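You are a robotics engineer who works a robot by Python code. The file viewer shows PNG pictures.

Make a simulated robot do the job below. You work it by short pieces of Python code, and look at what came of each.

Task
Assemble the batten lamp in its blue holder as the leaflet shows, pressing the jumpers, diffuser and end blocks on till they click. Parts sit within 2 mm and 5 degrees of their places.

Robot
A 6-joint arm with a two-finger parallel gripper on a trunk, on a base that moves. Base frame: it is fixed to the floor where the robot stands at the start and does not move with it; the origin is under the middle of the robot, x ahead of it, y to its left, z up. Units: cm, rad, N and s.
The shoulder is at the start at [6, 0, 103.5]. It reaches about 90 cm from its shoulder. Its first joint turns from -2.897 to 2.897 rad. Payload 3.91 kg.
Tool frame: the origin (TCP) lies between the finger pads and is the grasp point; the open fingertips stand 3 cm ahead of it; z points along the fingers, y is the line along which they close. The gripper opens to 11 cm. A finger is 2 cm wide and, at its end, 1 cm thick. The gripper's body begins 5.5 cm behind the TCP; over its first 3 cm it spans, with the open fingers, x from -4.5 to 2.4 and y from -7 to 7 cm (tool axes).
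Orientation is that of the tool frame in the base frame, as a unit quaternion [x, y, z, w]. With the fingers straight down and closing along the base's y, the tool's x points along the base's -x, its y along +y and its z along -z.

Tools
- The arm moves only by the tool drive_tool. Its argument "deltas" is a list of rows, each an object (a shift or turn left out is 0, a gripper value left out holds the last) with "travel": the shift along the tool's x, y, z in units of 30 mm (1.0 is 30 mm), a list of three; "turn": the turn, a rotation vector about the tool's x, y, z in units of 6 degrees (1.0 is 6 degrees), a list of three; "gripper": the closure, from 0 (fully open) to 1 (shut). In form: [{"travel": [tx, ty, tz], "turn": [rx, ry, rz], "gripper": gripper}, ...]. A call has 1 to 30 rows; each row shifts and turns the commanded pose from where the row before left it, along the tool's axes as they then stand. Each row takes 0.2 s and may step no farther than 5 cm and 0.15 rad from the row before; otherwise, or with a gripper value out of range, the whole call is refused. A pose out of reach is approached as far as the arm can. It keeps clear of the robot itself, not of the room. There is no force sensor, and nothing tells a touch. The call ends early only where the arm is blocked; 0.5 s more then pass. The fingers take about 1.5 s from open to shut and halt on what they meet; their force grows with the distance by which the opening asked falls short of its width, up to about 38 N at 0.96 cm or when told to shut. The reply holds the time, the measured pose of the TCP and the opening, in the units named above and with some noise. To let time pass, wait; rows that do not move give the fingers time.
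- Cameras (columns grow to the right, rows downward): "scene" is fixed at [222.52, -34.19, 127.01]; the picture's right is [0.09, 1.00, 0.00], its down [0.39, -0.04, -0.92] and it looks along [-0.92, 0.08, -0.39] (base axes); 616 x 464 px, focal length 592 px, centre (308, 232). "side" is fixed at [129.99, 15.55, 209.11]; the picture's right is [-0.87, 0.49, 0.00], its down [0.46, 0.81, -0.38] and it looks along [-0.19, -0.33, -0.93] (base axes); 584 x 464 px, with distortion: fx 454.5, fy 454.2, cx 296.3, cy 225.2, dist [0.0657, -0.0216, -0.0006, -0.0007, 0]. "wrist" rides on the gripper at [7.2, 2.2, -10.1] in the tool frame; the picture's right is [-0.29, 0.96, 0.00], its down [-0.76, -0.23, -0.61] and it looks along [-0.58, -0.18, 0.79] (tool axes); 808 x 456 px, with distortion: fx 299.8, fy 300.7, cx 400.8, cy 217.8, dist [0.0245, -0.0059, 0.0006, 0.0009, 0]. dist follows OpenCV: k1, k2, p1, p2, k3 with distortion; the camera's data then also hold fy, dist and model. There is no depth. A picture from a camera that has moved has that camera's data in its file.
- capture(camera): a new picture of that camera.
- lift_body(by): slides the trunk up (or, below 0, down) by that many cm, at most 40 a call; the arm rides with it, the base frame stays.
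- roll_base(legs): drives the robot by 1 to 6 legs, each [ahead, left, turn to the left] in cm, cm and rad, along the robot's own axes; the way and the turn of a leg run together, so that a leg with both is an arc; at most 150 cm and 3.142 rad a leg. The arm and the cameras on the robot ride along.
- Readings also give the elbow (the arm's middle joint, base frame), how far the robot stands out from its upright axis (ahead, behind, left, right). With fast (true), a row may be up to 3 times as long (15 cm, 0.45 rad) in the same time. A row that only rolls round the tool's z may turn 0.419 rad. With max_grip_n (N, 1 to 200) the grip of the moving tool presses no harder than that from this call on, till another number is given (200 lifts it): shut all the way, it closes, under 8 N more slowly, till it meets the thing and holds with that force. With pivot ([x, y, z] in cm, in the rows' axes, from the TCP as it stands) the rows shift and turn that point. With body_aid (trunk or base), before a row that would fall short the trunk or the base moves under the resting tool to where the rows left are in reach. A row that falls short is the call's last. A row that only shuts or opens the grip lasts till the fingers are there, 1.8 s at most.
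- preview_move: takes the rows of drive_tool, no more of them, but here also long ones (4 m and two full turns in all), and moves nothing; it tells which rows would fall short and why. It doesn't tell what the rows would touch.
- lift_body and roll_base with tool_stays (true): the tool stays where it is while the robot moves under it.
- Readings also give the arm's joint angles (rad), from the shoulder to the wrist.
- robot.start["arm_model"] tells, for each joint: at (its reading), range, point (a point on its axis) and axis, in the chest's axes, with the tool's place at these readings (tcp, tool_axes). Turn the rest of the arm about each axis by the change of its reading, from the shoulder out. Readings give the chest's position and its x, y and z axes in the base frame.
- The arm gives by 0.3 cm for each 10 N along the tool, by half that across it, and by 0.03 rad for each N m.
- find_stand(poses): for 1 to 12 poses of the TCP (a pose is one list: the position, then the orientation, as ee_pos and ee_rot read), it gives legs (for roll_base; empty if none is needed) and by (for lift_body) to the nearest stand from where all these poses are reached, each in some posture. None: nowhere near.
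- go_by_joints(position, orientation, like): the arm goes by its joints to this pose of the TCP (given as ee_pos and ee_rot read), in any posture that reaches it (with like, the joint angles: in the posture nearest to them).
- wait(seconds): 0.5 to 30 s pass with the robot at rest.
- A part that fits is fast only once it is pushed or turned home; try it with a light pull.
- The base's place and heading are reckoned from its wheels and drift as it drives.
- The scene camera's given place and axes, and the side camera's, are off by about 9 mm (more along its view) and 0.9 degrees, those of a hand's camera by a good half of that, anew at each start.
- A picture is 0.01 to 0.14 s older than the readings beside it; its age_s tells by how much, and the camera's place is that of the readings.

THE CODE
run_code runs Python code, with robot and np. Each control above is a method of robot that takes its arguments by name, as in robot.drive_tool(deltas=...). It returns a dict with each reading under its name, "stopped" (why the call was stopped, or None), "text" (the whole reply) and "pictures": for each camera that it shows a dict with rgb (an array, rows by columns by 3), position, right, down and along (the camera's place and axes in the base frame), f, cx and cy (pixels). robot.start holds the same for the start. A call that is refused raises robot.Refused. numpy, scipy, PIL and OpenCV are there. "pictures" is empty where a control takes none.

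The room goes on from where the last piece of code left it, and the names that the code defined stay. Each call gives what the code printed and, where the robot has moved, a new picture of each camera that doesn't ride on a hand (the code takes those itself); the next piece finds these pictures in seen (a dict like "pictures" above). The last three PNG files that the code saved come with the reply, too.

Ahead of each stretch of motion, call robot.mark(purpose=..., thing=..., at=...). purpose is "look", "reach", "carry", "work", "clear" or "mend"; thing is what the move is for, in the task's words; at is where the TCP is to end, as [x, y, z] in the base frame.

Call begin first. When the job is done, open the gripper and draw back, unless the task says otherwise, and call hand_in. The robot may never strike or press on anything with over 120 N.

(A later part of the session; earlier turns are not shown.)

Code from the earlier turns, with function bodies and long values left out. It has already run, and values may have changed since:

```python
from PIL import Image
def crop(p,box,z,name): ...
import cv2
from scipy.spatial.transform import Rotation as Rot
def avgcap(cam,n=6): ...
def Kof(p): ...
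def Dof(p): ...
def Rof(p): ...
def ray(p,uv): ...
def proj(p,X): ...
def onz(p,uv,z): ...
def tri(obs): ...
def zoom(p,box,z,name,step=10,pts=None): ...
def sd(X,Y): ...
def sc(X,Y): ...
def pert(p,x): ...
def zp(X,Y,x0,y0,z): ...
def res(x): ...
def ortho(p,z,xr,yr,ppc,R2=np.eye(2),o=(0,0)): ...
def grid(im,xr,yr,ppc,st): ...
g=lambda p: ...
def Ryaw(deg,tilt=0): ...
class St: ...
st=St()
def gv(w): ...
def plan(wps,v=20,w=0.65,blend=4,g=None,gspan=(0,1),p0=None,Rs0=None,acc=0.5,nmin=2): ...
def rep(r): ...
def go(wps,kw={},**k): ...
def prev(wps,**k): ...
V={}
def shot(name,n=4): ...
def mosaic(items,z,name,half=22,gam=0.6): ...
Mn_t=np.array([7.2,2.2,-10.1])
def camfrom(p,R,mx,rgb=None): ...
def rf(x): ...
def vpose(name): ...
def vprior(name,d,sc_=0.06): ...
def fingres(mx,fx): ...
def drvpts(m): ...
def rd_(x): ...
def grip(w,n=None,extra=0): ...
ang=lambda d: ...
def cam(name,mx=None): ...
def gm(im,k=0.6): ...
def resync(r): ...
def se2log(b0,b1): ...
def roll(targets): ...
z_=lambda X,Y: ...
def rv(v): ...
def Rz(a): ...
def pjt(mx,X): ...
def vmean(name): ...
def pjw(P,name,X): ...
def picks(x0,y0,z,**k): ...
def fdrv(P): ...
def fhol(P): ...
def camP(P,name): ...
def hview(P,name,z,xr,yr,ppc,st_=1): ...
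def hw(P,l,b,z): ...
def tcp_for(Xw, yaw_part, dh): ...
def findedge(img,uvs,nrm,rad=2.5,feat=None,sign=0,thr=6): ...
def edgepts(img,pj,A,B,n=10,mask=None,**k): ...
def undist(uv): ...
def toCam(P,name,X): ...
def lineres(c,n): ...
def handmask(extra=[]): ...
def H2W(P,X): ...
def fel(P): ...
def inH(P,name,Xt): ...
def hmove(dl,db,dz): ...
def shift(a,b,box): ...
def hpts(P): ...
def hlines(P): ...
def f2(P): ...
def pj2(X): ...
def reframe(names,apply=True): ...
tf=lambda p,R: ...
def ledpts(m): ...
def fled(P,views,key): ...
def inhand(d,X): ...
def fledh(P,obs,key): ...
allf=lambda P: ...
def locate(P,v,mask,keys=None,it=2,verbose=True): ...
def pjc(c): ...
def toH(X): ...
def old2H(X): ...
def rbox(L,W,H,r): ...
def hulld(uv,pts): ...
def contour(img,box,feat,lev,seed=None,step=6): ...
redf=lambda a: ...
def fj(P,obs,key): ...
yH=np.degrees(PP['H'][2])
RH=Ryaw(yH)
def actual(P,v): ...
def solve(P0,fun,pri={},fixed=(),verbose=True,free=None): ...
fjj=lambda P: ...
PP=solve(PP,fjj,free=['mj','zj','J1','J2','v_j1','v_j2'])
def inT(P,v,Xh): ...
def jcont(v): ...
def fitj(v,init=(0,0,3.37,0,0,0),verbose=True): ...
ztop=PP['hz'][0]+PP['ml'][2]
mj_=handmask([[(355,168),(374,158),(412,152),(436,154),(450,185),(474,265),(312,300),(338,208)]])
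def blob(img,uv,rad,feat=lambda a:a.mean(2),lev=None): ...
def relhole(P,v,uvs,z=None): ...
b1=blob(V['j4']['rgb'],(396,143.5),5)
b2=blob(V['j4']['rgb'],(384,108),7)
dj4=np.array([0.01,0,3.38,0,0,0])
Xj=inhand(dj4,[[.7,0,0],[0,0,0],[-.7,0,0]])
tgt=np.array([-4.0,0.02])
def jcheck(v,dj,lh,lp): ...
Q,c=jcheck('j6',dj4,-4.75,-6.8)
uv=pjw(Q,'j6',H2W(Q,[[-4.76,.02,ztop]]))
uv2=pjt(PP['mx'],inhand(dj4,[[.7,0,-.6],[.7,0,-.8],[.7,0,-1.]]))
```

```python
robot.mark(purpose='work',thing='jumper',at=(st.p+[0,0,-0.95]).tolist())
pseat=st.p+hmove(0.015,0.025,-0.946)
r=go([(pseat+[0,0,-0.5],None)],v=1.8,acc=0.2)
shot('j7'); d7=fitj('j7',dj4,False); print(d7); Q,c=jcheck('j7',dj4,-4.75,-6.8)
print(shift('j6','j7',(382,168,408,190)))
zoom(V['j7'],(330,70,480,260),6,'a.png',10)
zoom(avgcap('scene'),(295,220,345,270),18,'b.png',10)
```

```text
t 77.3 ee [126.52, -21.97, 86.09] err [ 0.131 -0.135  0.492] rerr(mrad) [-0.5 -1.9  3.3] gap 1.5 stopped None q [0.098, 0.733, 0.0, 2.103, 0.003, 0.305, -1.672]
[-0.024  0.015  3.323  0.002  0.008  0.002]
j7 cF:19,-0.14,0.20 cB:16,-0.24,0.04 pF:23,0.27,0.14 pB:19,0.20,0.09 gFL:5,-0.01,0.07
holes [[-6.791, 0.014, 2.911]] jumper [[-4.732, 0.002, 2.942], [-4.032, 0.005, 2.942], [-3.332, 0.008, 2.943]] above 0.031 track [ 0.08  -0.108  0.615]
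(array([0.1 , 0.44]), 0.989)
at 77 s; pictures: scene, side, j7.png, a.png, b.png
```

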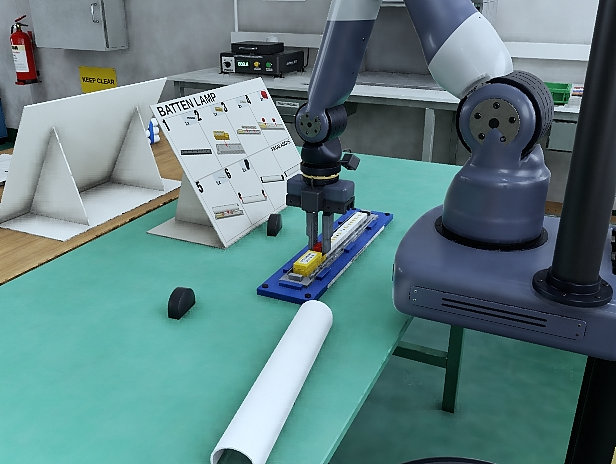

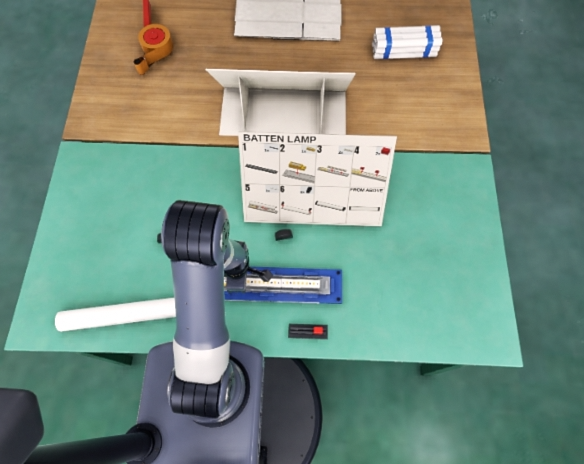

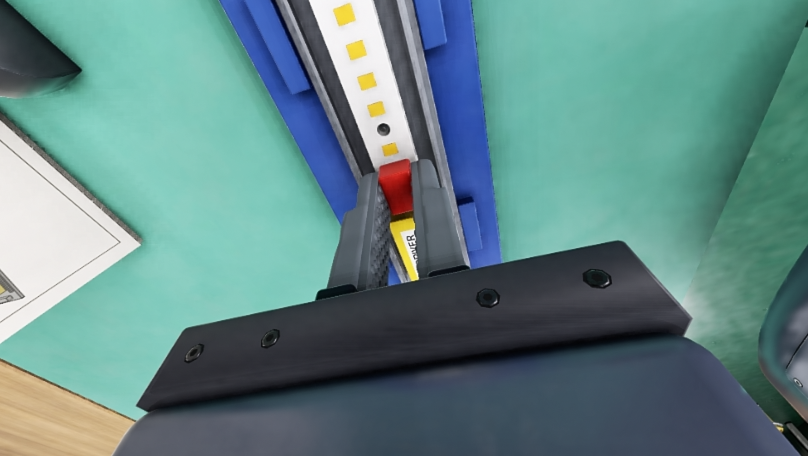

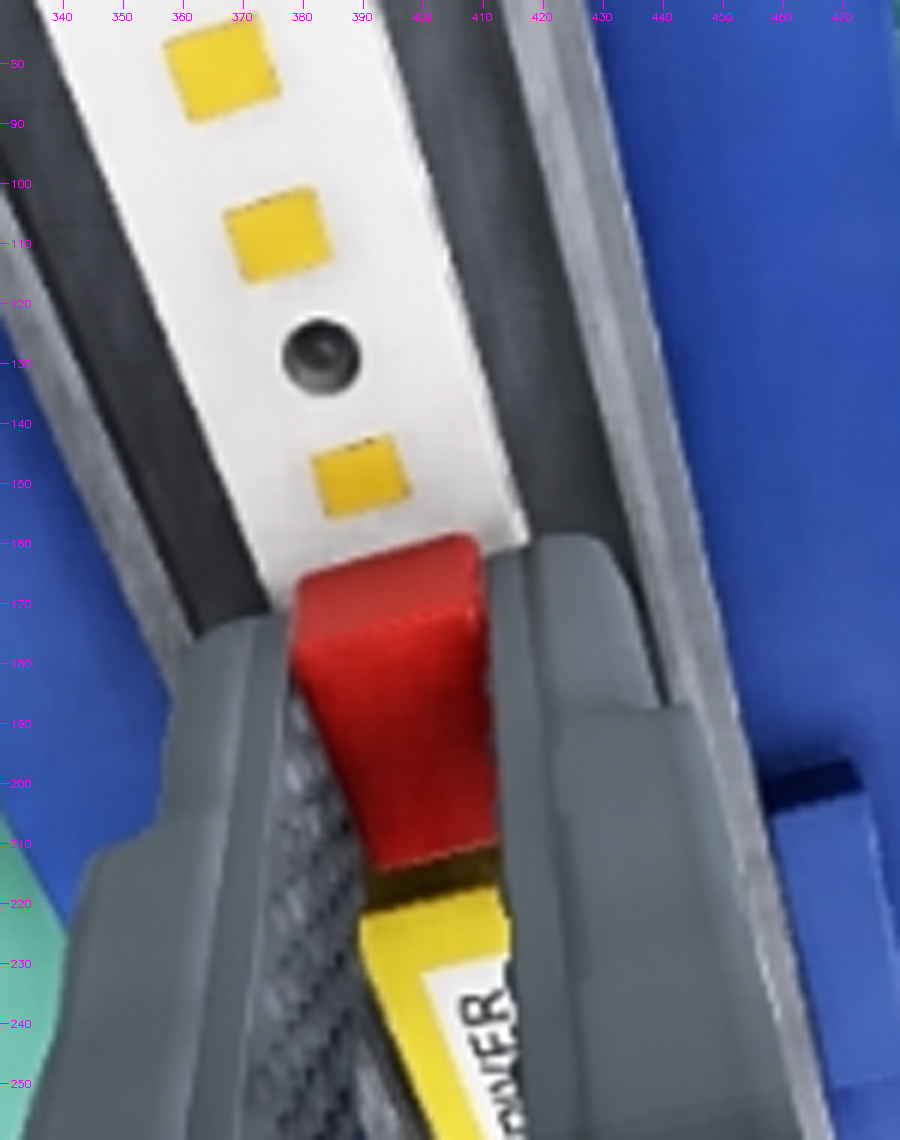

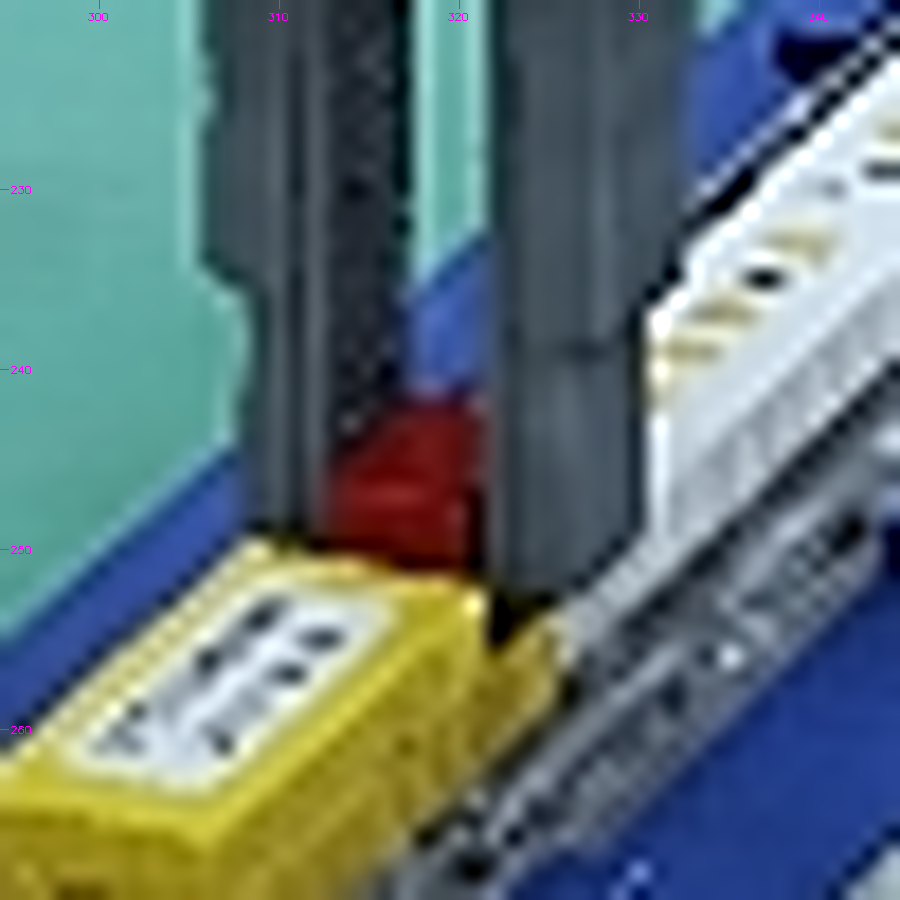

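```python
r=go([(pseat+[0,0,-0.92],None)],v=1.8,acc=0.2)
shot('j8'); print(shift('j7','j8',(382,168,408,190)),shift('j7','j8',(372,118,400,157))); Q,c=jcheck('j8',dj4,-4.75,-6.8)
r=go([(pseat+[0,0,0.22],None)],v=2.5,acc=0.2)
shot('j9'); print(shift('j7','j9',(382,168,408,190)),shift('j7','j9',(372,118,400,157)),shift('j7','j9',(452,185,485,215))); Q,c=jcheck('j9',dj4,-4.75,-6.8)
Image.fromarray(np.hstack([zoom(V[n],(350,90,480,260),5,'tmp.jpg',10) for n in('j8','j9')])).save('a.png')
```

```text
t 78.1 ee [126.52, -21.97, 86.09] err [ 0.131 -0.135  0.912] rerr(mrad) [-2.5 -1.4  3.3] gap 1.5 stopped None q [0.098, 0.735, 0.0, 2.103, 0.002, 0.304, -1.67]
(array([0.01, 0.17]), 0.995) (array([0.08, 0.01]), 0.994)
j8 cF:18,-0.17,0.46 cB:7,-0.50,0.15 pF:12,0.60,0.14 pB:6,0.86,0.10
holes [[-7.044, 0.12, 2.911]] jumper [[-4.798, 0.032, 2.356], [-4.098, 0.038, 2.358], [-3.398, 0.045, 2.359]] above -0.554 track [ 0.044 -0.039  0.45 ]
t 79.4 ee [126.39, -21.96, 86.29] err [ 0.001 -0.125 -0.028] rerr(mrad) [-1.1 -3.8  3.9] gap 1.5 stopped None q [0.099, 0.726, 0.0, 2.107, 0.009, 0.307, -1.679]
(array([0.05, 0.06]), 0.997) (array([ 0.08, -0.02]), 0.994) (array([-0.07, -0.76]), 0.988)
j9 cF:20,-0.18,0.09 cB:15,0.35,0.08 pF:23,0.18,0.23 pB:19,-0.17,0.12 gFL:5,-0.01,0.10
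holes [[-6.753, 0.008, 2.911]] jumper [[-4.726, 0.001, 3.031], [-4.026, 0.003, 3.033], [-3.326, 0.005, 3.034]] above 0.121 track [ 0.093 -0.093 -0.015]
at 79 s; pictures: scene, side, j8.png, j9.png, a.png
```

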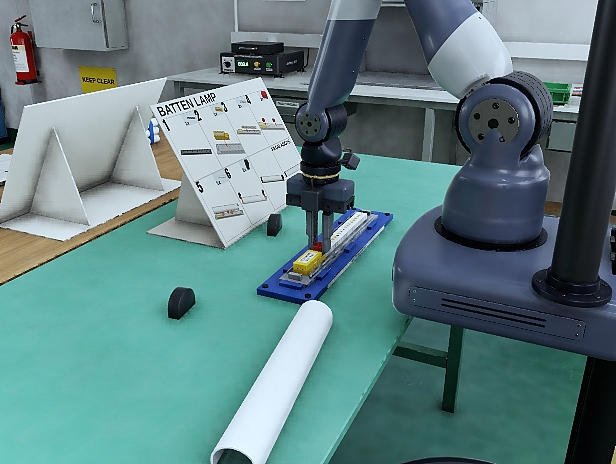

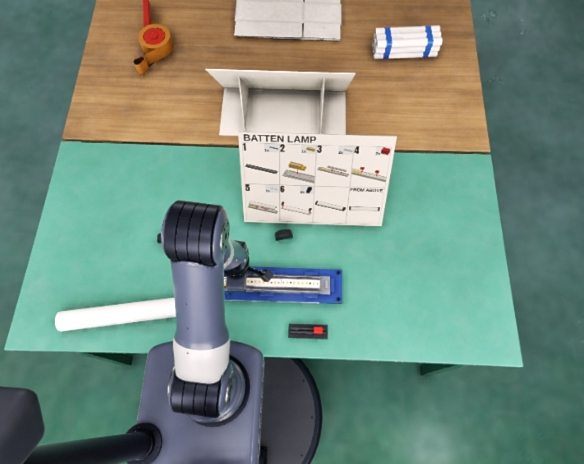

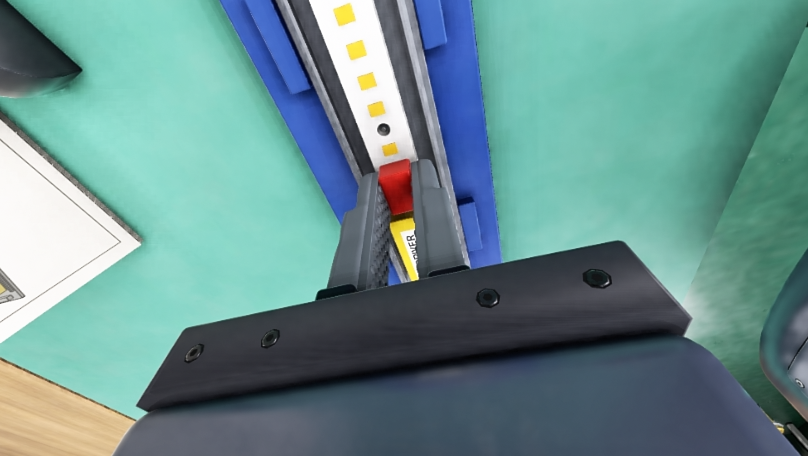

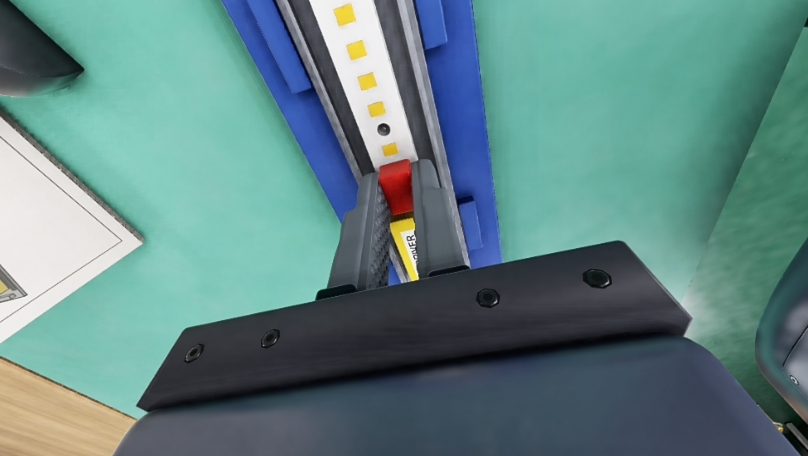

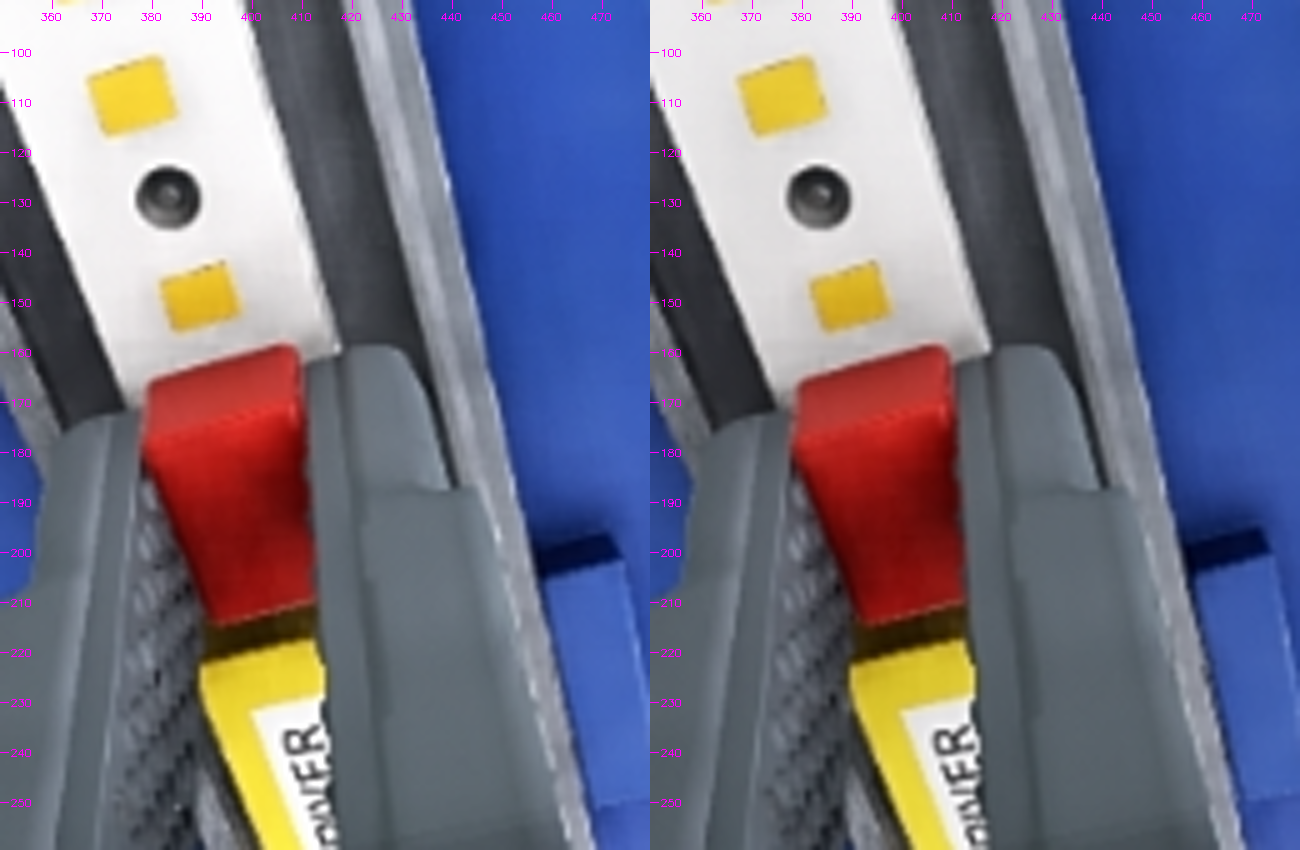

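```python
r=go([(pseat+[0,0,-0.05],None)],v=2,acc=0.2)
robot.mark(purpose='clear',thing='jumper',at=(st.p+[0,0,3]).tolist())
r=grip(3.3)
shot('j10')
q=PP['J2']; pJ=hw(PP,q[0],q[1],PP['zj'][0]+3.35); RJ=Ryaw(yH)
robot.mark(purpose='reach',thing='jumper',at=pJ.tolist())
r=go([(st.p+[0,0,3.2],None),(hw(PP,-14,2,10),RJ)],v=14,blend=2.5,g=gv(3.3)) if False else None
r=go([(st.p+[0,0,3.5],None),(pJ+hmove(3,-2.5,4.5),RJ),(pJ+[0,0,2.2],RJ)],v=15,blend=3)
shot('m1'); PP['v_m1']=np.zeros(6)
om={'m1':contour(V['m1']['rgb'],(365,125,435,205),redf,0.22)}
PP['J2b']=PP['J2'].copy()
Q=solve(PP,lambda P:[r_/2 for r_ in fj(P,om,'J2b')],pri={'J2b':(PP['J2'],np.array([.3,.1,.01]))},free=['J2b','v_m1'])
print(inT(Q,'m1',[[*Q['J2b'][:2],PP['zj'][0]]]))
zoom(V['j10'],(330,70,480,260),6,'a.png',10)
```

```text
t 80.1 ee [126.46, -21.89, 86.24] err [ 0.071 -0.055  0.192] rerr(mrad) [0.5 1.9 3.9] gap 1.5 stopped None q [0.098, 0.731, 0.0, 2.105, 0.003, 0.305, -1.672]
t 80.7 ee [126.46, -21.93, 86.2] err [ 0.071 -0.095  0.152] rerr(mrad) [ 1.4 -2.5  5.8] gap 3.27 stopped None q [0.098, 0.733, 0.0, 2.103, 0.0, 0.305, -1.669]
t 83.6 ee [114.57, 0.44, 86.97] err [-0.082 -0.124 -0.064] rerr(mrad) [-0.5 -1.9  6.1] gap 3.27 stopped None q [0.988, 0.703, 0.0, 2.101, 0.002, 0.337, -2.56]
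cost 5.6 n 105 par 9
J2b [-26.013  13.     -0.003] +- [0.065 0.052 0.008]
v_m1 [-0.009 -0.022 -0.086 -0.     0.    -0.   ] +- [0.057 0.054 0.05  0.002 0.002 0.003]
[[0.115 0.135 5.454]]
at 84 s; pictures: scene, side, j10.png, m1.png, a.png
```

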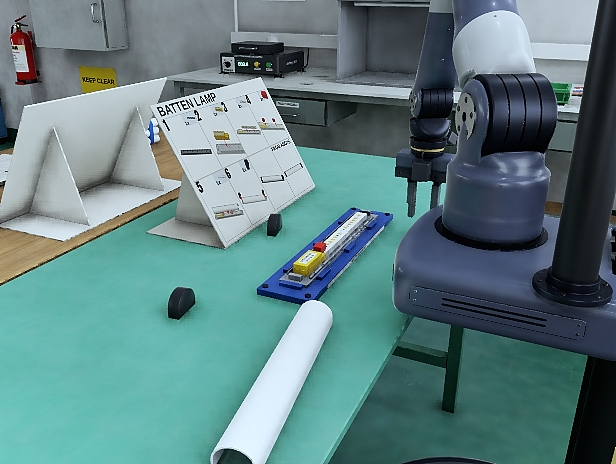

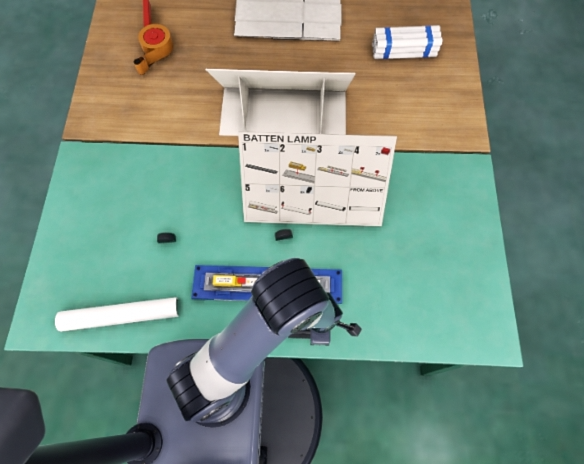

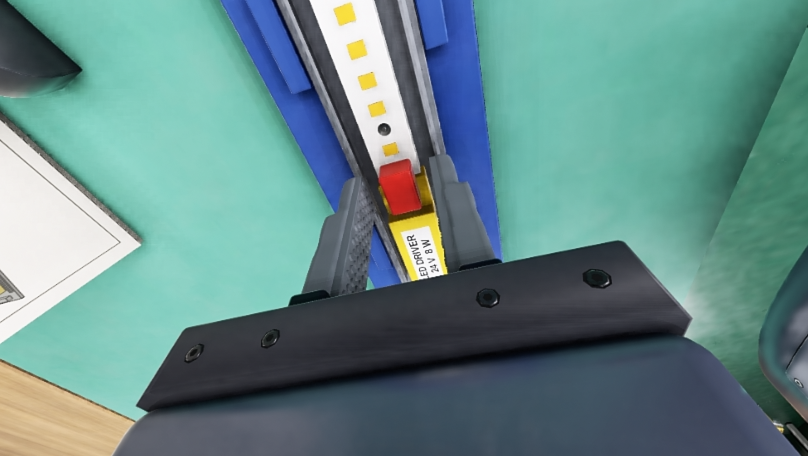

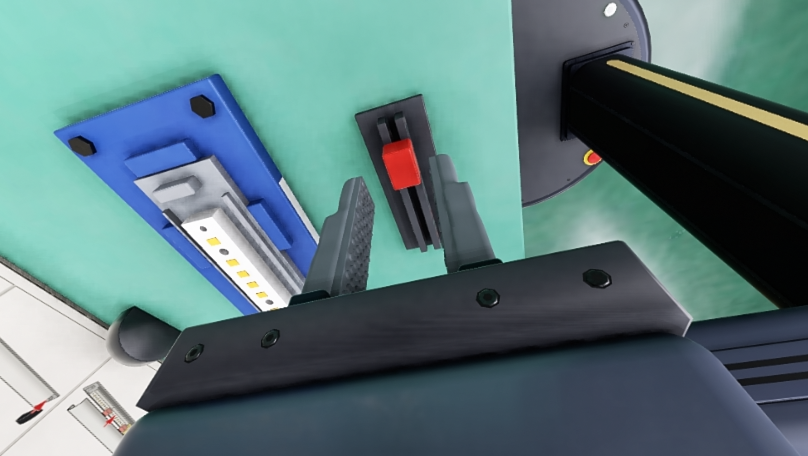

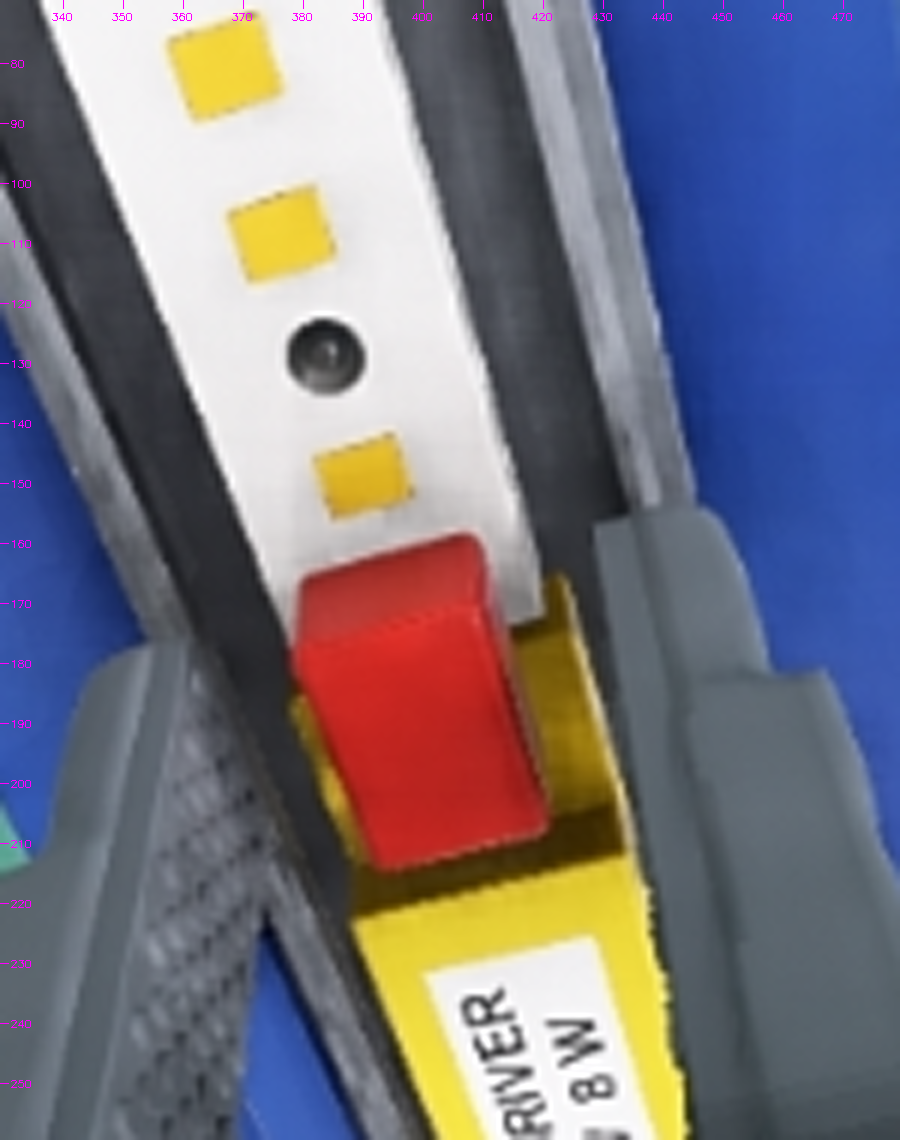

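```python
r=go([(st.p+st.R.apply([0.09,0.11,2.15]),None)],v=5,acc=0.3)
shot('m2'); c_=contour(V['m2']['rgb'],(368,145,432,225),redf,0.22)
dm=solve(dict(d=[0,0,3.37,0,0,0]),lambda P:[hulld(pjt(PP['mx'],inhand(P['d'],rbox(*PP['mj']))),c_)/0.8],pri=dict(d=(np.array([0,0,3.37,0,0,0]),np.array([1,1,.2,.003,.003,.02]))))['d']
assert abs(dm[0])<0.3 and abs(dm[1])<0.25 and abs(dm[2]-3.37)<0.2
r=grip(0,38)
shot('m3'); dm=fitj('m3',(dm[0],0,dm[2],0,0,0))
Q,E=locate(PP,'b7',handmask([[(329,80),(390,54),(450,260),(400,280)],[(335,175),(378,205),(365,300),(280,310),(310,220)],[(424,148),(465,146),(485,180),(512,262),(448,275)]]))
hs2=relhole(Q,'b7',[blob(V['b7']['rgb'],u,r_)[0] for u,r_ in(((423.8,254.7),4),((430.2,269.2),4),((415.4,229.5),6))]); print(hs2)
hc2=hs2[:2].mean(0)
pL,Rt=tcp_for(hw(PP,hc2[0],hc2[1],ztop),PP['H'][2]+np.pi,dm); pL=pL-[0.08,-0.1,0.08]
robot.mark(purpose='carry',thing='jumper',at=pL.tolist())
r=go([(st.p+[0,0,3.2],None),(st.p+hmove(2,-4.5,5),Rt),(pL+hmove(-.8,1,4.3),Rt),(pL+[0,0,1.8],Rt)],v=14,blend=2.5)
shot('m4'); dm4=fitj('m4',dm)
Q,c=jcheck('m4',dm,hs2[0,0],hs2[2,0])
zoom(V['m4'],(330,70,480,260),6,'a.png',10)
```

```text
t 84.7 ee [114.6, 0.61, 84.73] err [-0.033 -0.095 -0.154] rerr(mrad) [ 1.4 -2.5 -0.2] gap 3.27 stopped None q [0.991, 0.78, 0.0, 2.093, 0.0, 0.271, -2.56]
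cost 14.6 n 111 par 6
d [ 0.147  0.016  3.243  0.001  0.    -0.013] +- [0.027 0.009 0.045 0.003 0.003 0.008]
t 85.5 ee [114.64, 0.57, 84.99] err [ 0.007 -0.135  0.106] rerr(mrad) [-1.1 -3.8  4.2] gap 1.51 stopped None q [0.99, 0.777, 0.0, 2.094, 0.0, 0.272, -2.56]
cost 11.6 n 75 par 6
d [ 0.131  0.059  3.284  0.004 -0.002  0.001] +- [0.027 0.012 0.04  0.005 0.018 0.005]
b7 cF:12,-0.02,0.20 cB:25,-0.31,0.28 pF:19,0.21,0.12 pB:16,0.41,0.18 gBM:2,-0.14,0.10 gFR:5,0.07,0.16 gBR:5,0.10,0.10
[[-15.832  -0.048   2.911]
 [-14.471   0.024   2.911]
 [-17.886  -0.026   2.911]]
t 88.1 ee [117.0, -16.24, 87.92] err [-0.003 -0.121  0.115] rerr(mrad) [ 1.4 -2.5  2.8] gap 1.51 stopped None q [0.443, 0.703, 0.0, 2.014, 0.002, 0.424, -2.014]
cost 19.1 n 72 par 6
d [ 0.046  0.041  3.415  0.005 -0.027  0.003] +- [0.028 0.013 0.042 0.005 0.018 0.005]
m4 cF:23,-0.04,0.13 cB:16,-0.07,0.06 pF:27,0.07,0.10 pB:19,0.07,0.11 gFM:5,-0.01,0.08
holes [[-15.812, -0.039, 2.911], [-17.864, -0.037, 2.911]] jumper [[-15.857, -0.028, 4.7], [-15.157, -0.025, 4.7], [-14.457, -0.022, 4.7]] above 1.789 track [ 0.06  -0.112  0.069]
at 88 s; pictures: scene, side, m3.png, m4.png, a.png
```

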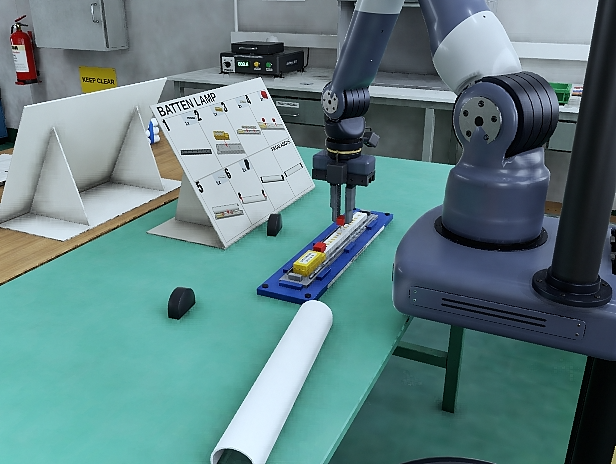

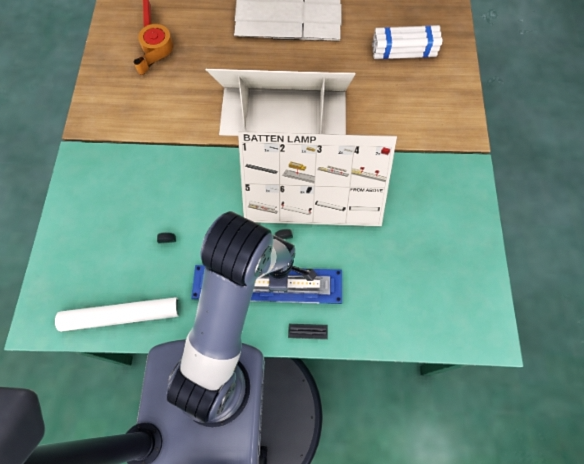

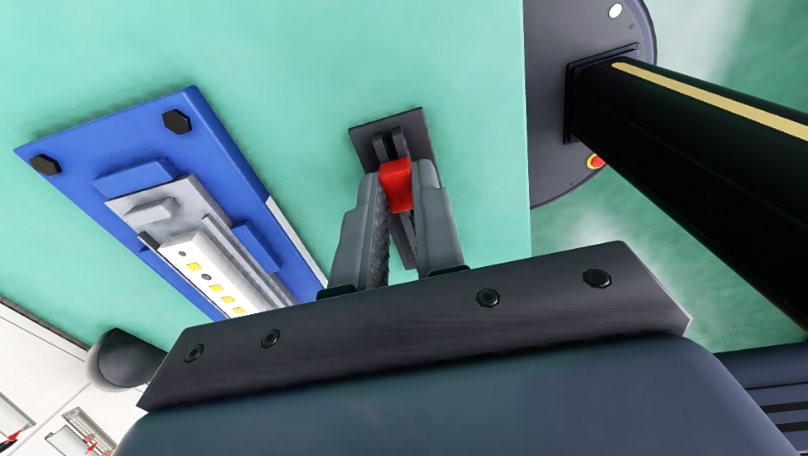

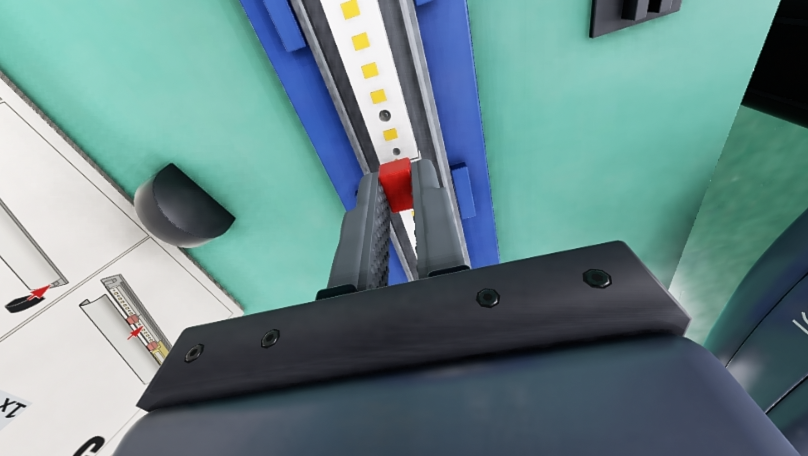

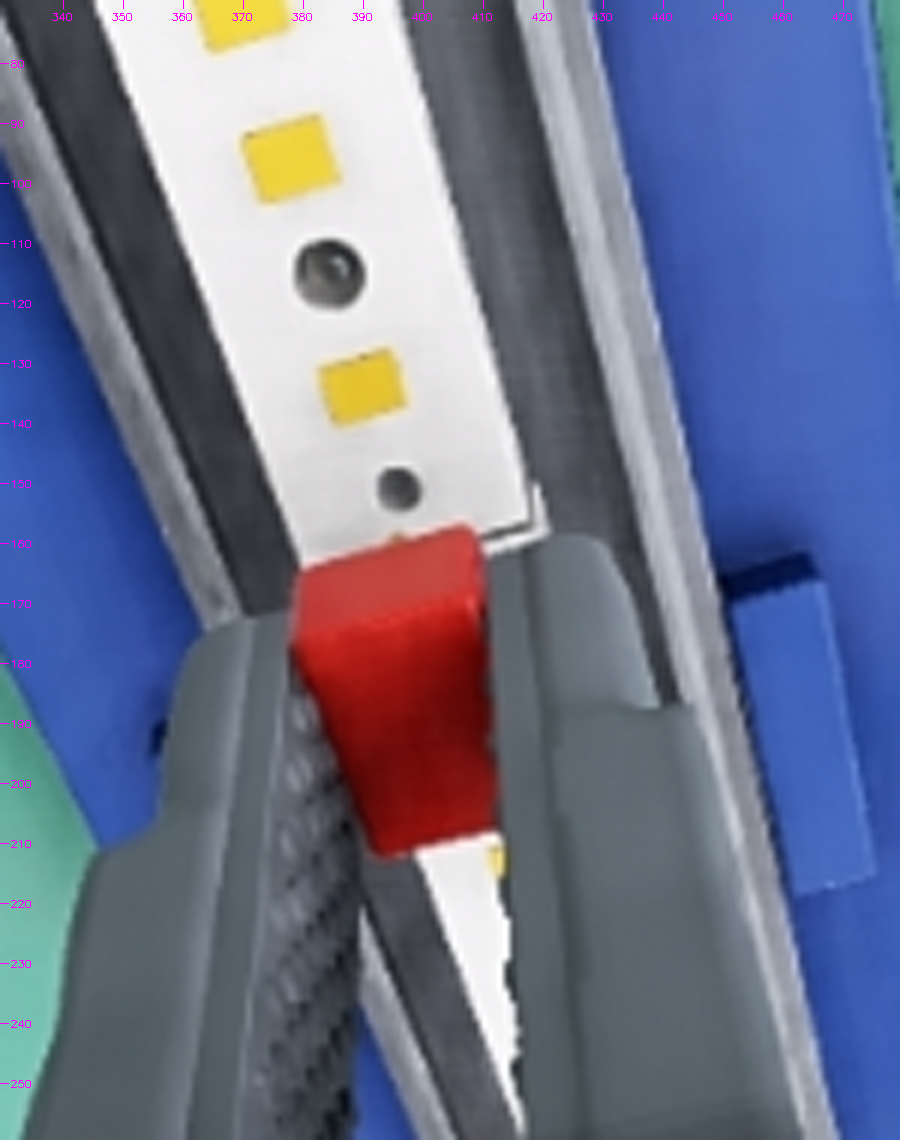

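```python
print(shift('j5','m4',(380,166,408,184)))
dm=np.array([0.09,0.0,3.36,0,0,0]); Q,c=jcheck('m4',dm,hs2[0,0],hs2[2,0]); tgt=np.array([-15.135,-0.01])
r=go([(st.p+hmove((tgt[0]-c[0])*.7,(tgt[1]-c[1])*.6,ztop+1.0-c[2]),None)],v=2.5,acc=0.2)
shot('m5'); Q,c=jcheck('m5',dm,hs2[0,0],hs2[2,0])
uv=pjw(Q,'m5',H2W(Q,[[-15.812,-.039,ztop]])); uv2=pjt(PP['mx'],inhand(dm,[[.7,0,-.6],[.7,0,-.8],[.7,0,-1.]]))
zoom(V['m5'],(370,135,420,185),16,'a.png',10,np.vstack([uv,uv2]))
```

```text
(array([ 0.37, -1.  ]), 0.982)
m4 cF:23,-0.04,0.13 cB:16,-0.07,0.06 pF:27,0.07,0.10 pB:19,0.07,0.11 gFM:5,-0.01,0.08
holes [[-15.812, -0.039, 2.911], [-17.864, -0.037, 2.911]] jumper [[-15.815, -0.087, 4.623], [-15.115, -0.084, 4.624], [-14.415, -0.081, 4.625]] above 1.713 track [ 0.06  -0.112  0.069]
t 89.0 ee [117.11, -16.24, 87.11] err [ 0.096 -0.166  0.017] rerr(mrad) [ 1.9 -0.5  5.2] gap 1.51 stopped None q [0.445, 0.728, 0.0, 2.012, 0.002, 0.403, -2.016]
m5 cF:22,-0.04,0.15 cB:16,-0.07,0.06 pF:27,0.08,0.12 pB:19,0.06,0.15 gFM:5,-0.00,0.11
holes [[-17.867, -0.04, 2.911]] jumper [[-15.855, -0.071, 3.899], [-15.155, -0.069, 3.9], [-14.455, -0.066, 3.901]] above 0.988 track [ 0.025 -0.124  0.057]
at 89 s; pictures: scene, side, m5.png, a.png
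```

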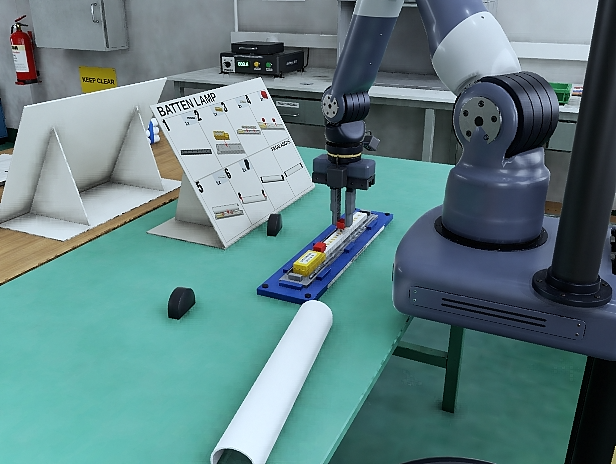

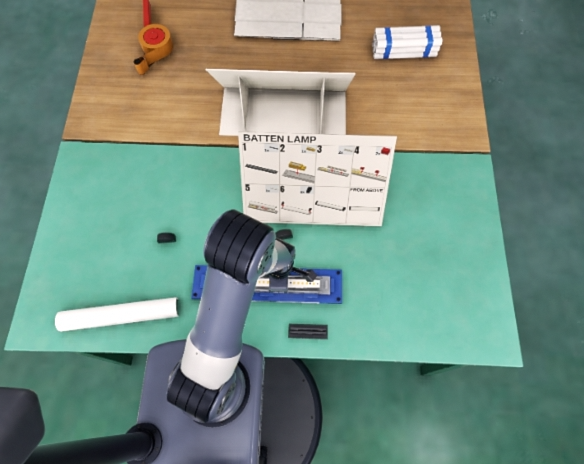

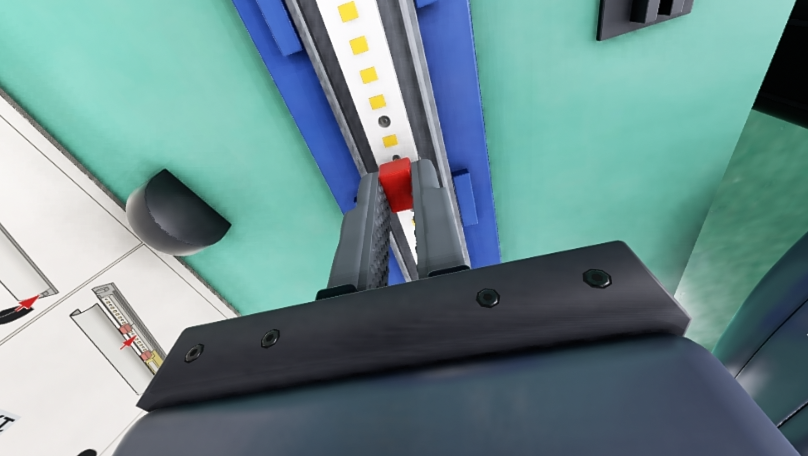

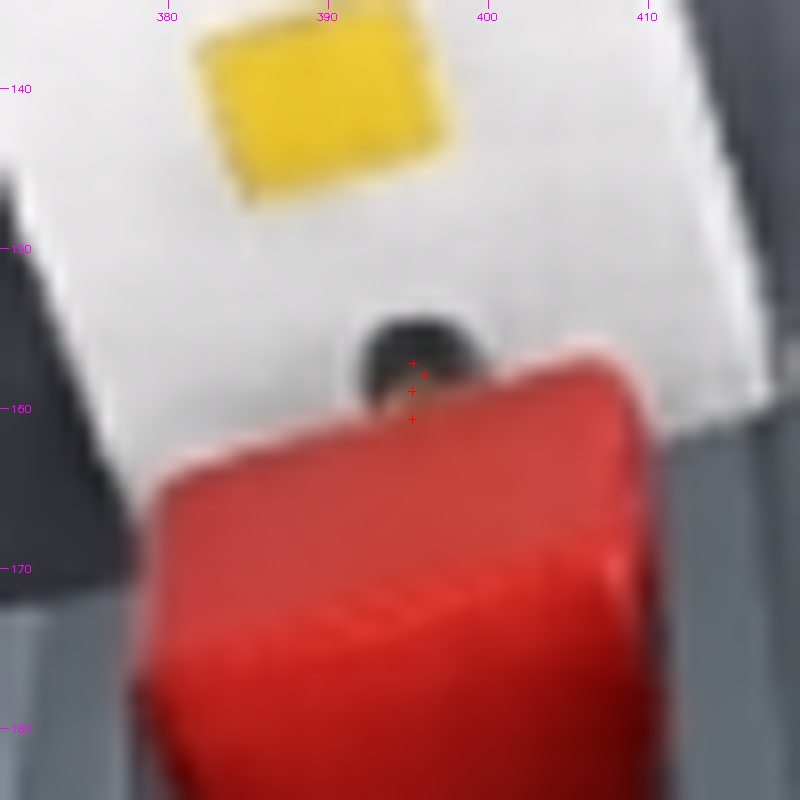

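```python
robot.mark(purpose='work',thing='jumper',at=(st.p+[0,0,-1.0]).tolist())
pseat=st.p+hmove(0.015,0.045,-0.988)
r=go([(pseat+[0,0,0.8],None),(pseat+[0,0,-0.75],None)],v=1.8,blend=0.1,acc=0.2)
def shotc(n):
    p=shot(n); cp,cR=p['cmd']; p['cmd']=(np.r_[cp[:2],(p['read']['ee_pos'][2]+(p['position']-cR.apply(Mn_t))[2])/2],cR); return p
shotc('m6'); print(shift('m5','m6',(382,168,408,190))); Q,c=jcheck('m6',dm,hs2[0,0],hs2[2,0])
zoom(V['m6'],(330,70,480,260),6,'a.png',10)
zoom(avgcap('scene'),(300,200,370,270),13,'b.png',10)
```

```text
t 90.5 ee [117.01, -16.16, 86.35] err [-0.041 -0.116  0.995] rerr(mrad) [-1.4  2.5  5.2] gap 1.51 stopped None q [0.445, 0.754, 0.0, 2.009, -0.003, 0.375, -2.012]
(array([0.06, 0.38]), 0.989)
m6 cF:19,0.02,0.14 cB:15,0.10,0.07 pF:26,-0.03,0.11 pB:20,-0.07,0.12 gFM:5,0.00,0.07
holes [[-17.809, -0.031, 2.911]] jumper [[-15.94, -0.003, 3.155], [-15.24, -0.001, 3.155], [-14.54, 0.001, 3.154]] above 0.243 track [-0.033 -0.04   1.05 ]
at 91 s; pictures: scene, side, m6.png, a.png, b.png
```

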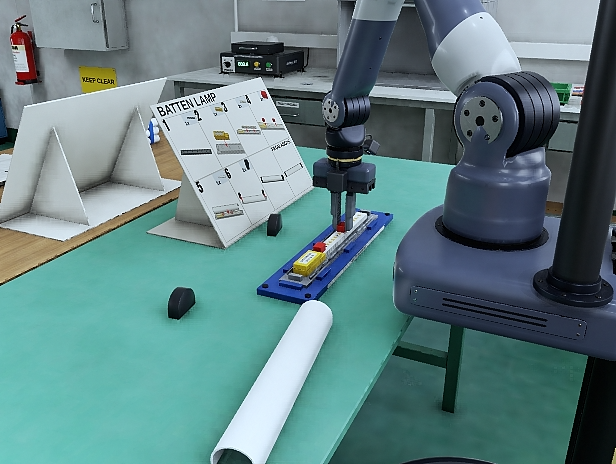

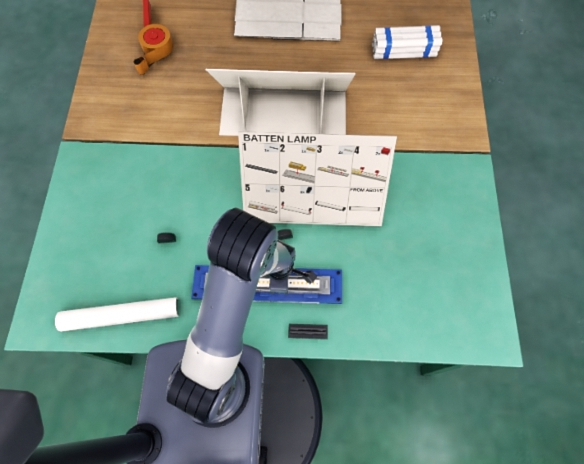

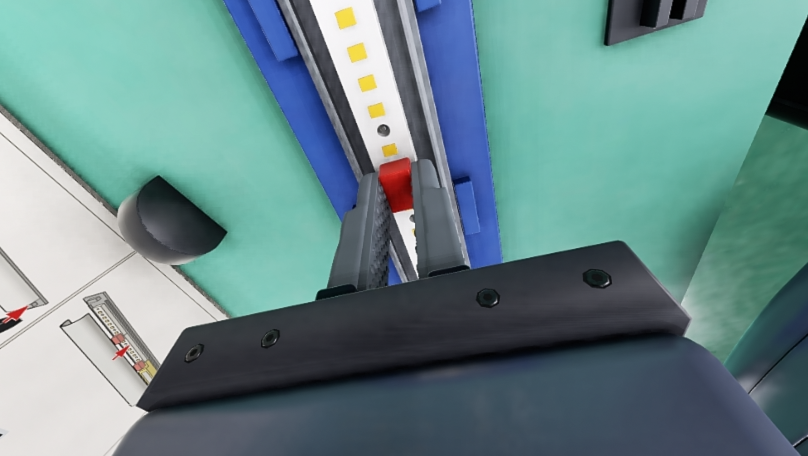

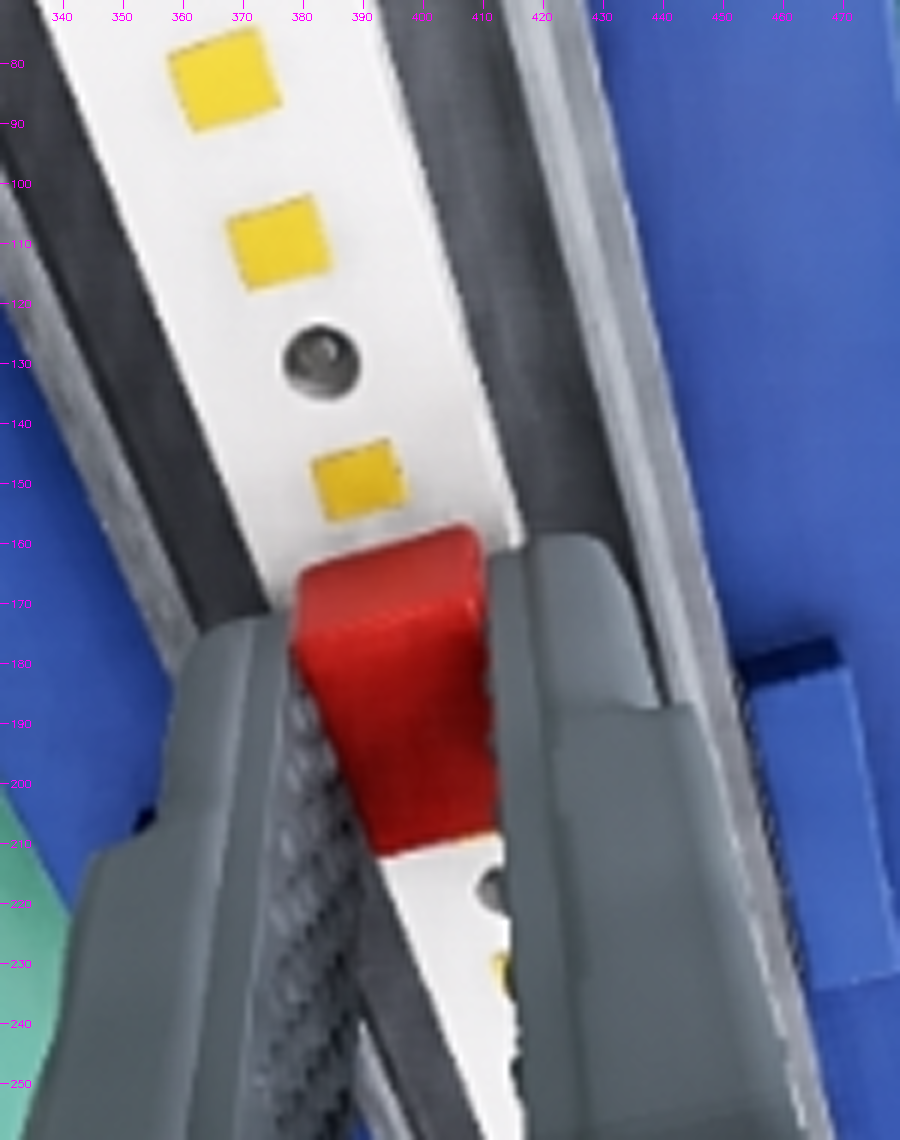

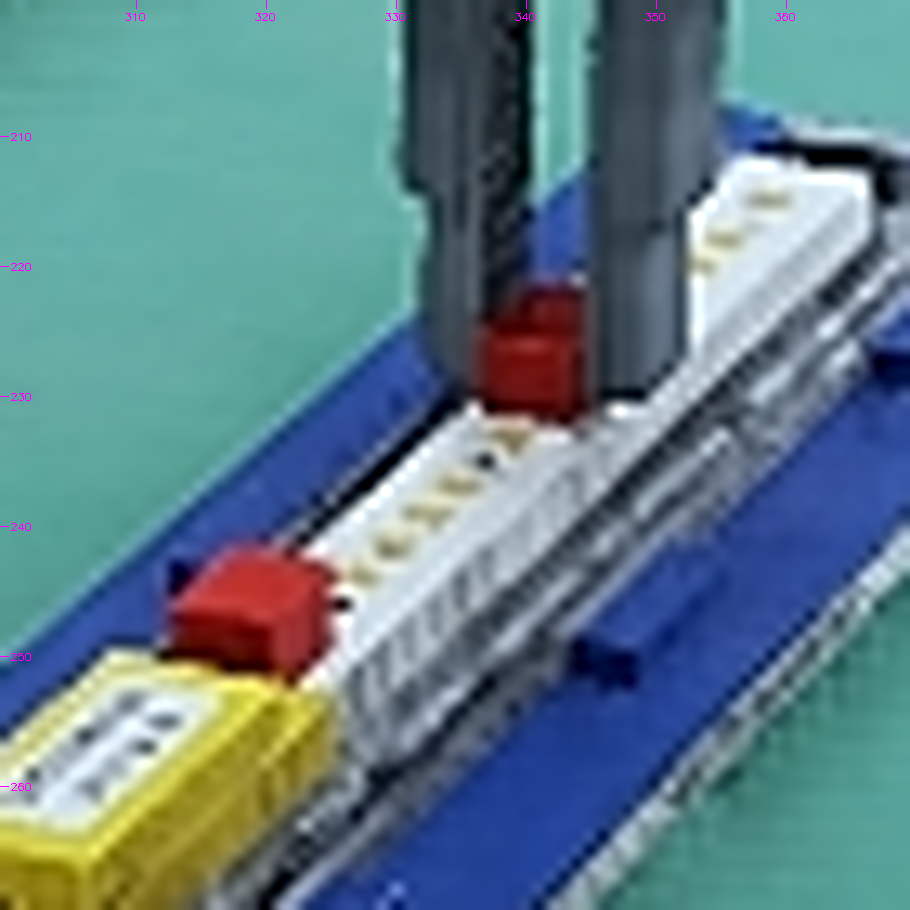

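```python
for n in ('j7','m5','m6'):
    Qn,E=locate(PP,n,mj_); p_,R_=actual(Qn,n); print(n,toH(p_),(Rot.from_matrix(R_)*RH.inv()).as_rotvec()@Rz(PP['H'][2])*1000, V[n]['read']['ee_pos'])
    lc_=toH(p_)[0,0]
    for b in (-1.106,1.106):
        e=edgepts(V[n]['rgb'],lambda X:pjw(Qn,n,H2W(Qn,X)),(lc_-7.5,b,ztop if b<0 else ztop-1.09),(lc_-2,b,ztop if b<0 else ztop-1.09),n=20,rad=3)
        h=relhole(Qn,n,e,ztop if b<0 else ztop-1.09); print('  edge',b,len(e),h[:,1].mean().round(3),h[:,1].std().round(3))
    yel=lambda a:255-(a[...,0]-a[...,2])
    img=V[n]['rgb']; m=((img[...,0].astype(int)-img[...,2])>80)&(img[...,1]>140); m[157:]=0
    nl,lab,stt,cen_=cv2.connectedComponentsWithStats(m.astype('u1')); cc=[c_ for c_,s_ in zip(cen_[1:],stt[1:]) if s_[4]>60]
    print('  leds',relhole(Qn,n,cc,ztop+.03)[:,:2].round(3).tolist(),np.round(cc,1).tolist())
Image.fromarray(np.hstack([zoom(V[n],(210,0,510,300),2.6,'tmp.jpg',20) for n in('j7','m6')])).save('a.png')
```

```text
j7 cF:19,-0.14,0.20 cB:16,-0.24,0.04 pF:23,0.27,0.14 pB:19,0.20,0.09 gFL:5,-0.01,0.07
j7 [[-4.026 -0.014  6.322]] [ 5.657 -1.305  4.279] [126.52, -21.97, 86.09]
  edge -1.106 20 -1.083 0.002
  edge 1.106 19 1.111 0.003
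  leds [[-11.38, -0.001], [-10.18, 0.0], [-8.977, 0.001], [-7.773, 0.001], [-5.767, 0.007]] [[344.0, 14.3], [356.0, 49.7], [366.5, 81.0], [376.0, 108.9], [389.7, 149.1]]
m5 cF:22,-0.04,0.15 cB:16,-0.07,0.06 pF:27,0.08,0.12 pB:19,0.06,0.15 gFM:5,-0.00,0.11
m5 [[-15.069  -0.076   7.26 ]] [ 2.344 -1.132  3.609] [117.11, -16.24, 87.11]
  edge -1.106 20 -1.134 0.011
  edge 1.106 19 1.059 0.009
  leds [[-22.45, -0.035], [-21.249, -0.036], [-20.05, -0.05], [-18.845, -0.051], [-16.841, -0.059]] [[347.8, 11.3], [358.8, 44.9], [368.3, 74.8], [377.2, 101.6], [389.9, 140.6]]
m6 cF:19,0.02,0.14 cB:15,0.10,0.07 pF:26,-0.03,0.11 pB:20,-0.07,0.12 gFM:5,0.00,0.07
m6 [[-15.147   0.01    6.515]] [-3.221  0.85   3.264] [117.01, -16.16, 86.35]
  edge -1.106 20 -1.128 0.008
  edge 1.106 19 1.064 0.008
  leds [[-22.394, -0.034], [-21.192, -0.033], [-19.988, -0.042], [-18.787, -0.04], [-16.777, -0.054]] [[345.2, 17.7], [356.8, 52.2], [367.0, 82.9], [376.2, 110.1], [389.4, 149.8]]
at 91 s; pictures: a.png
```

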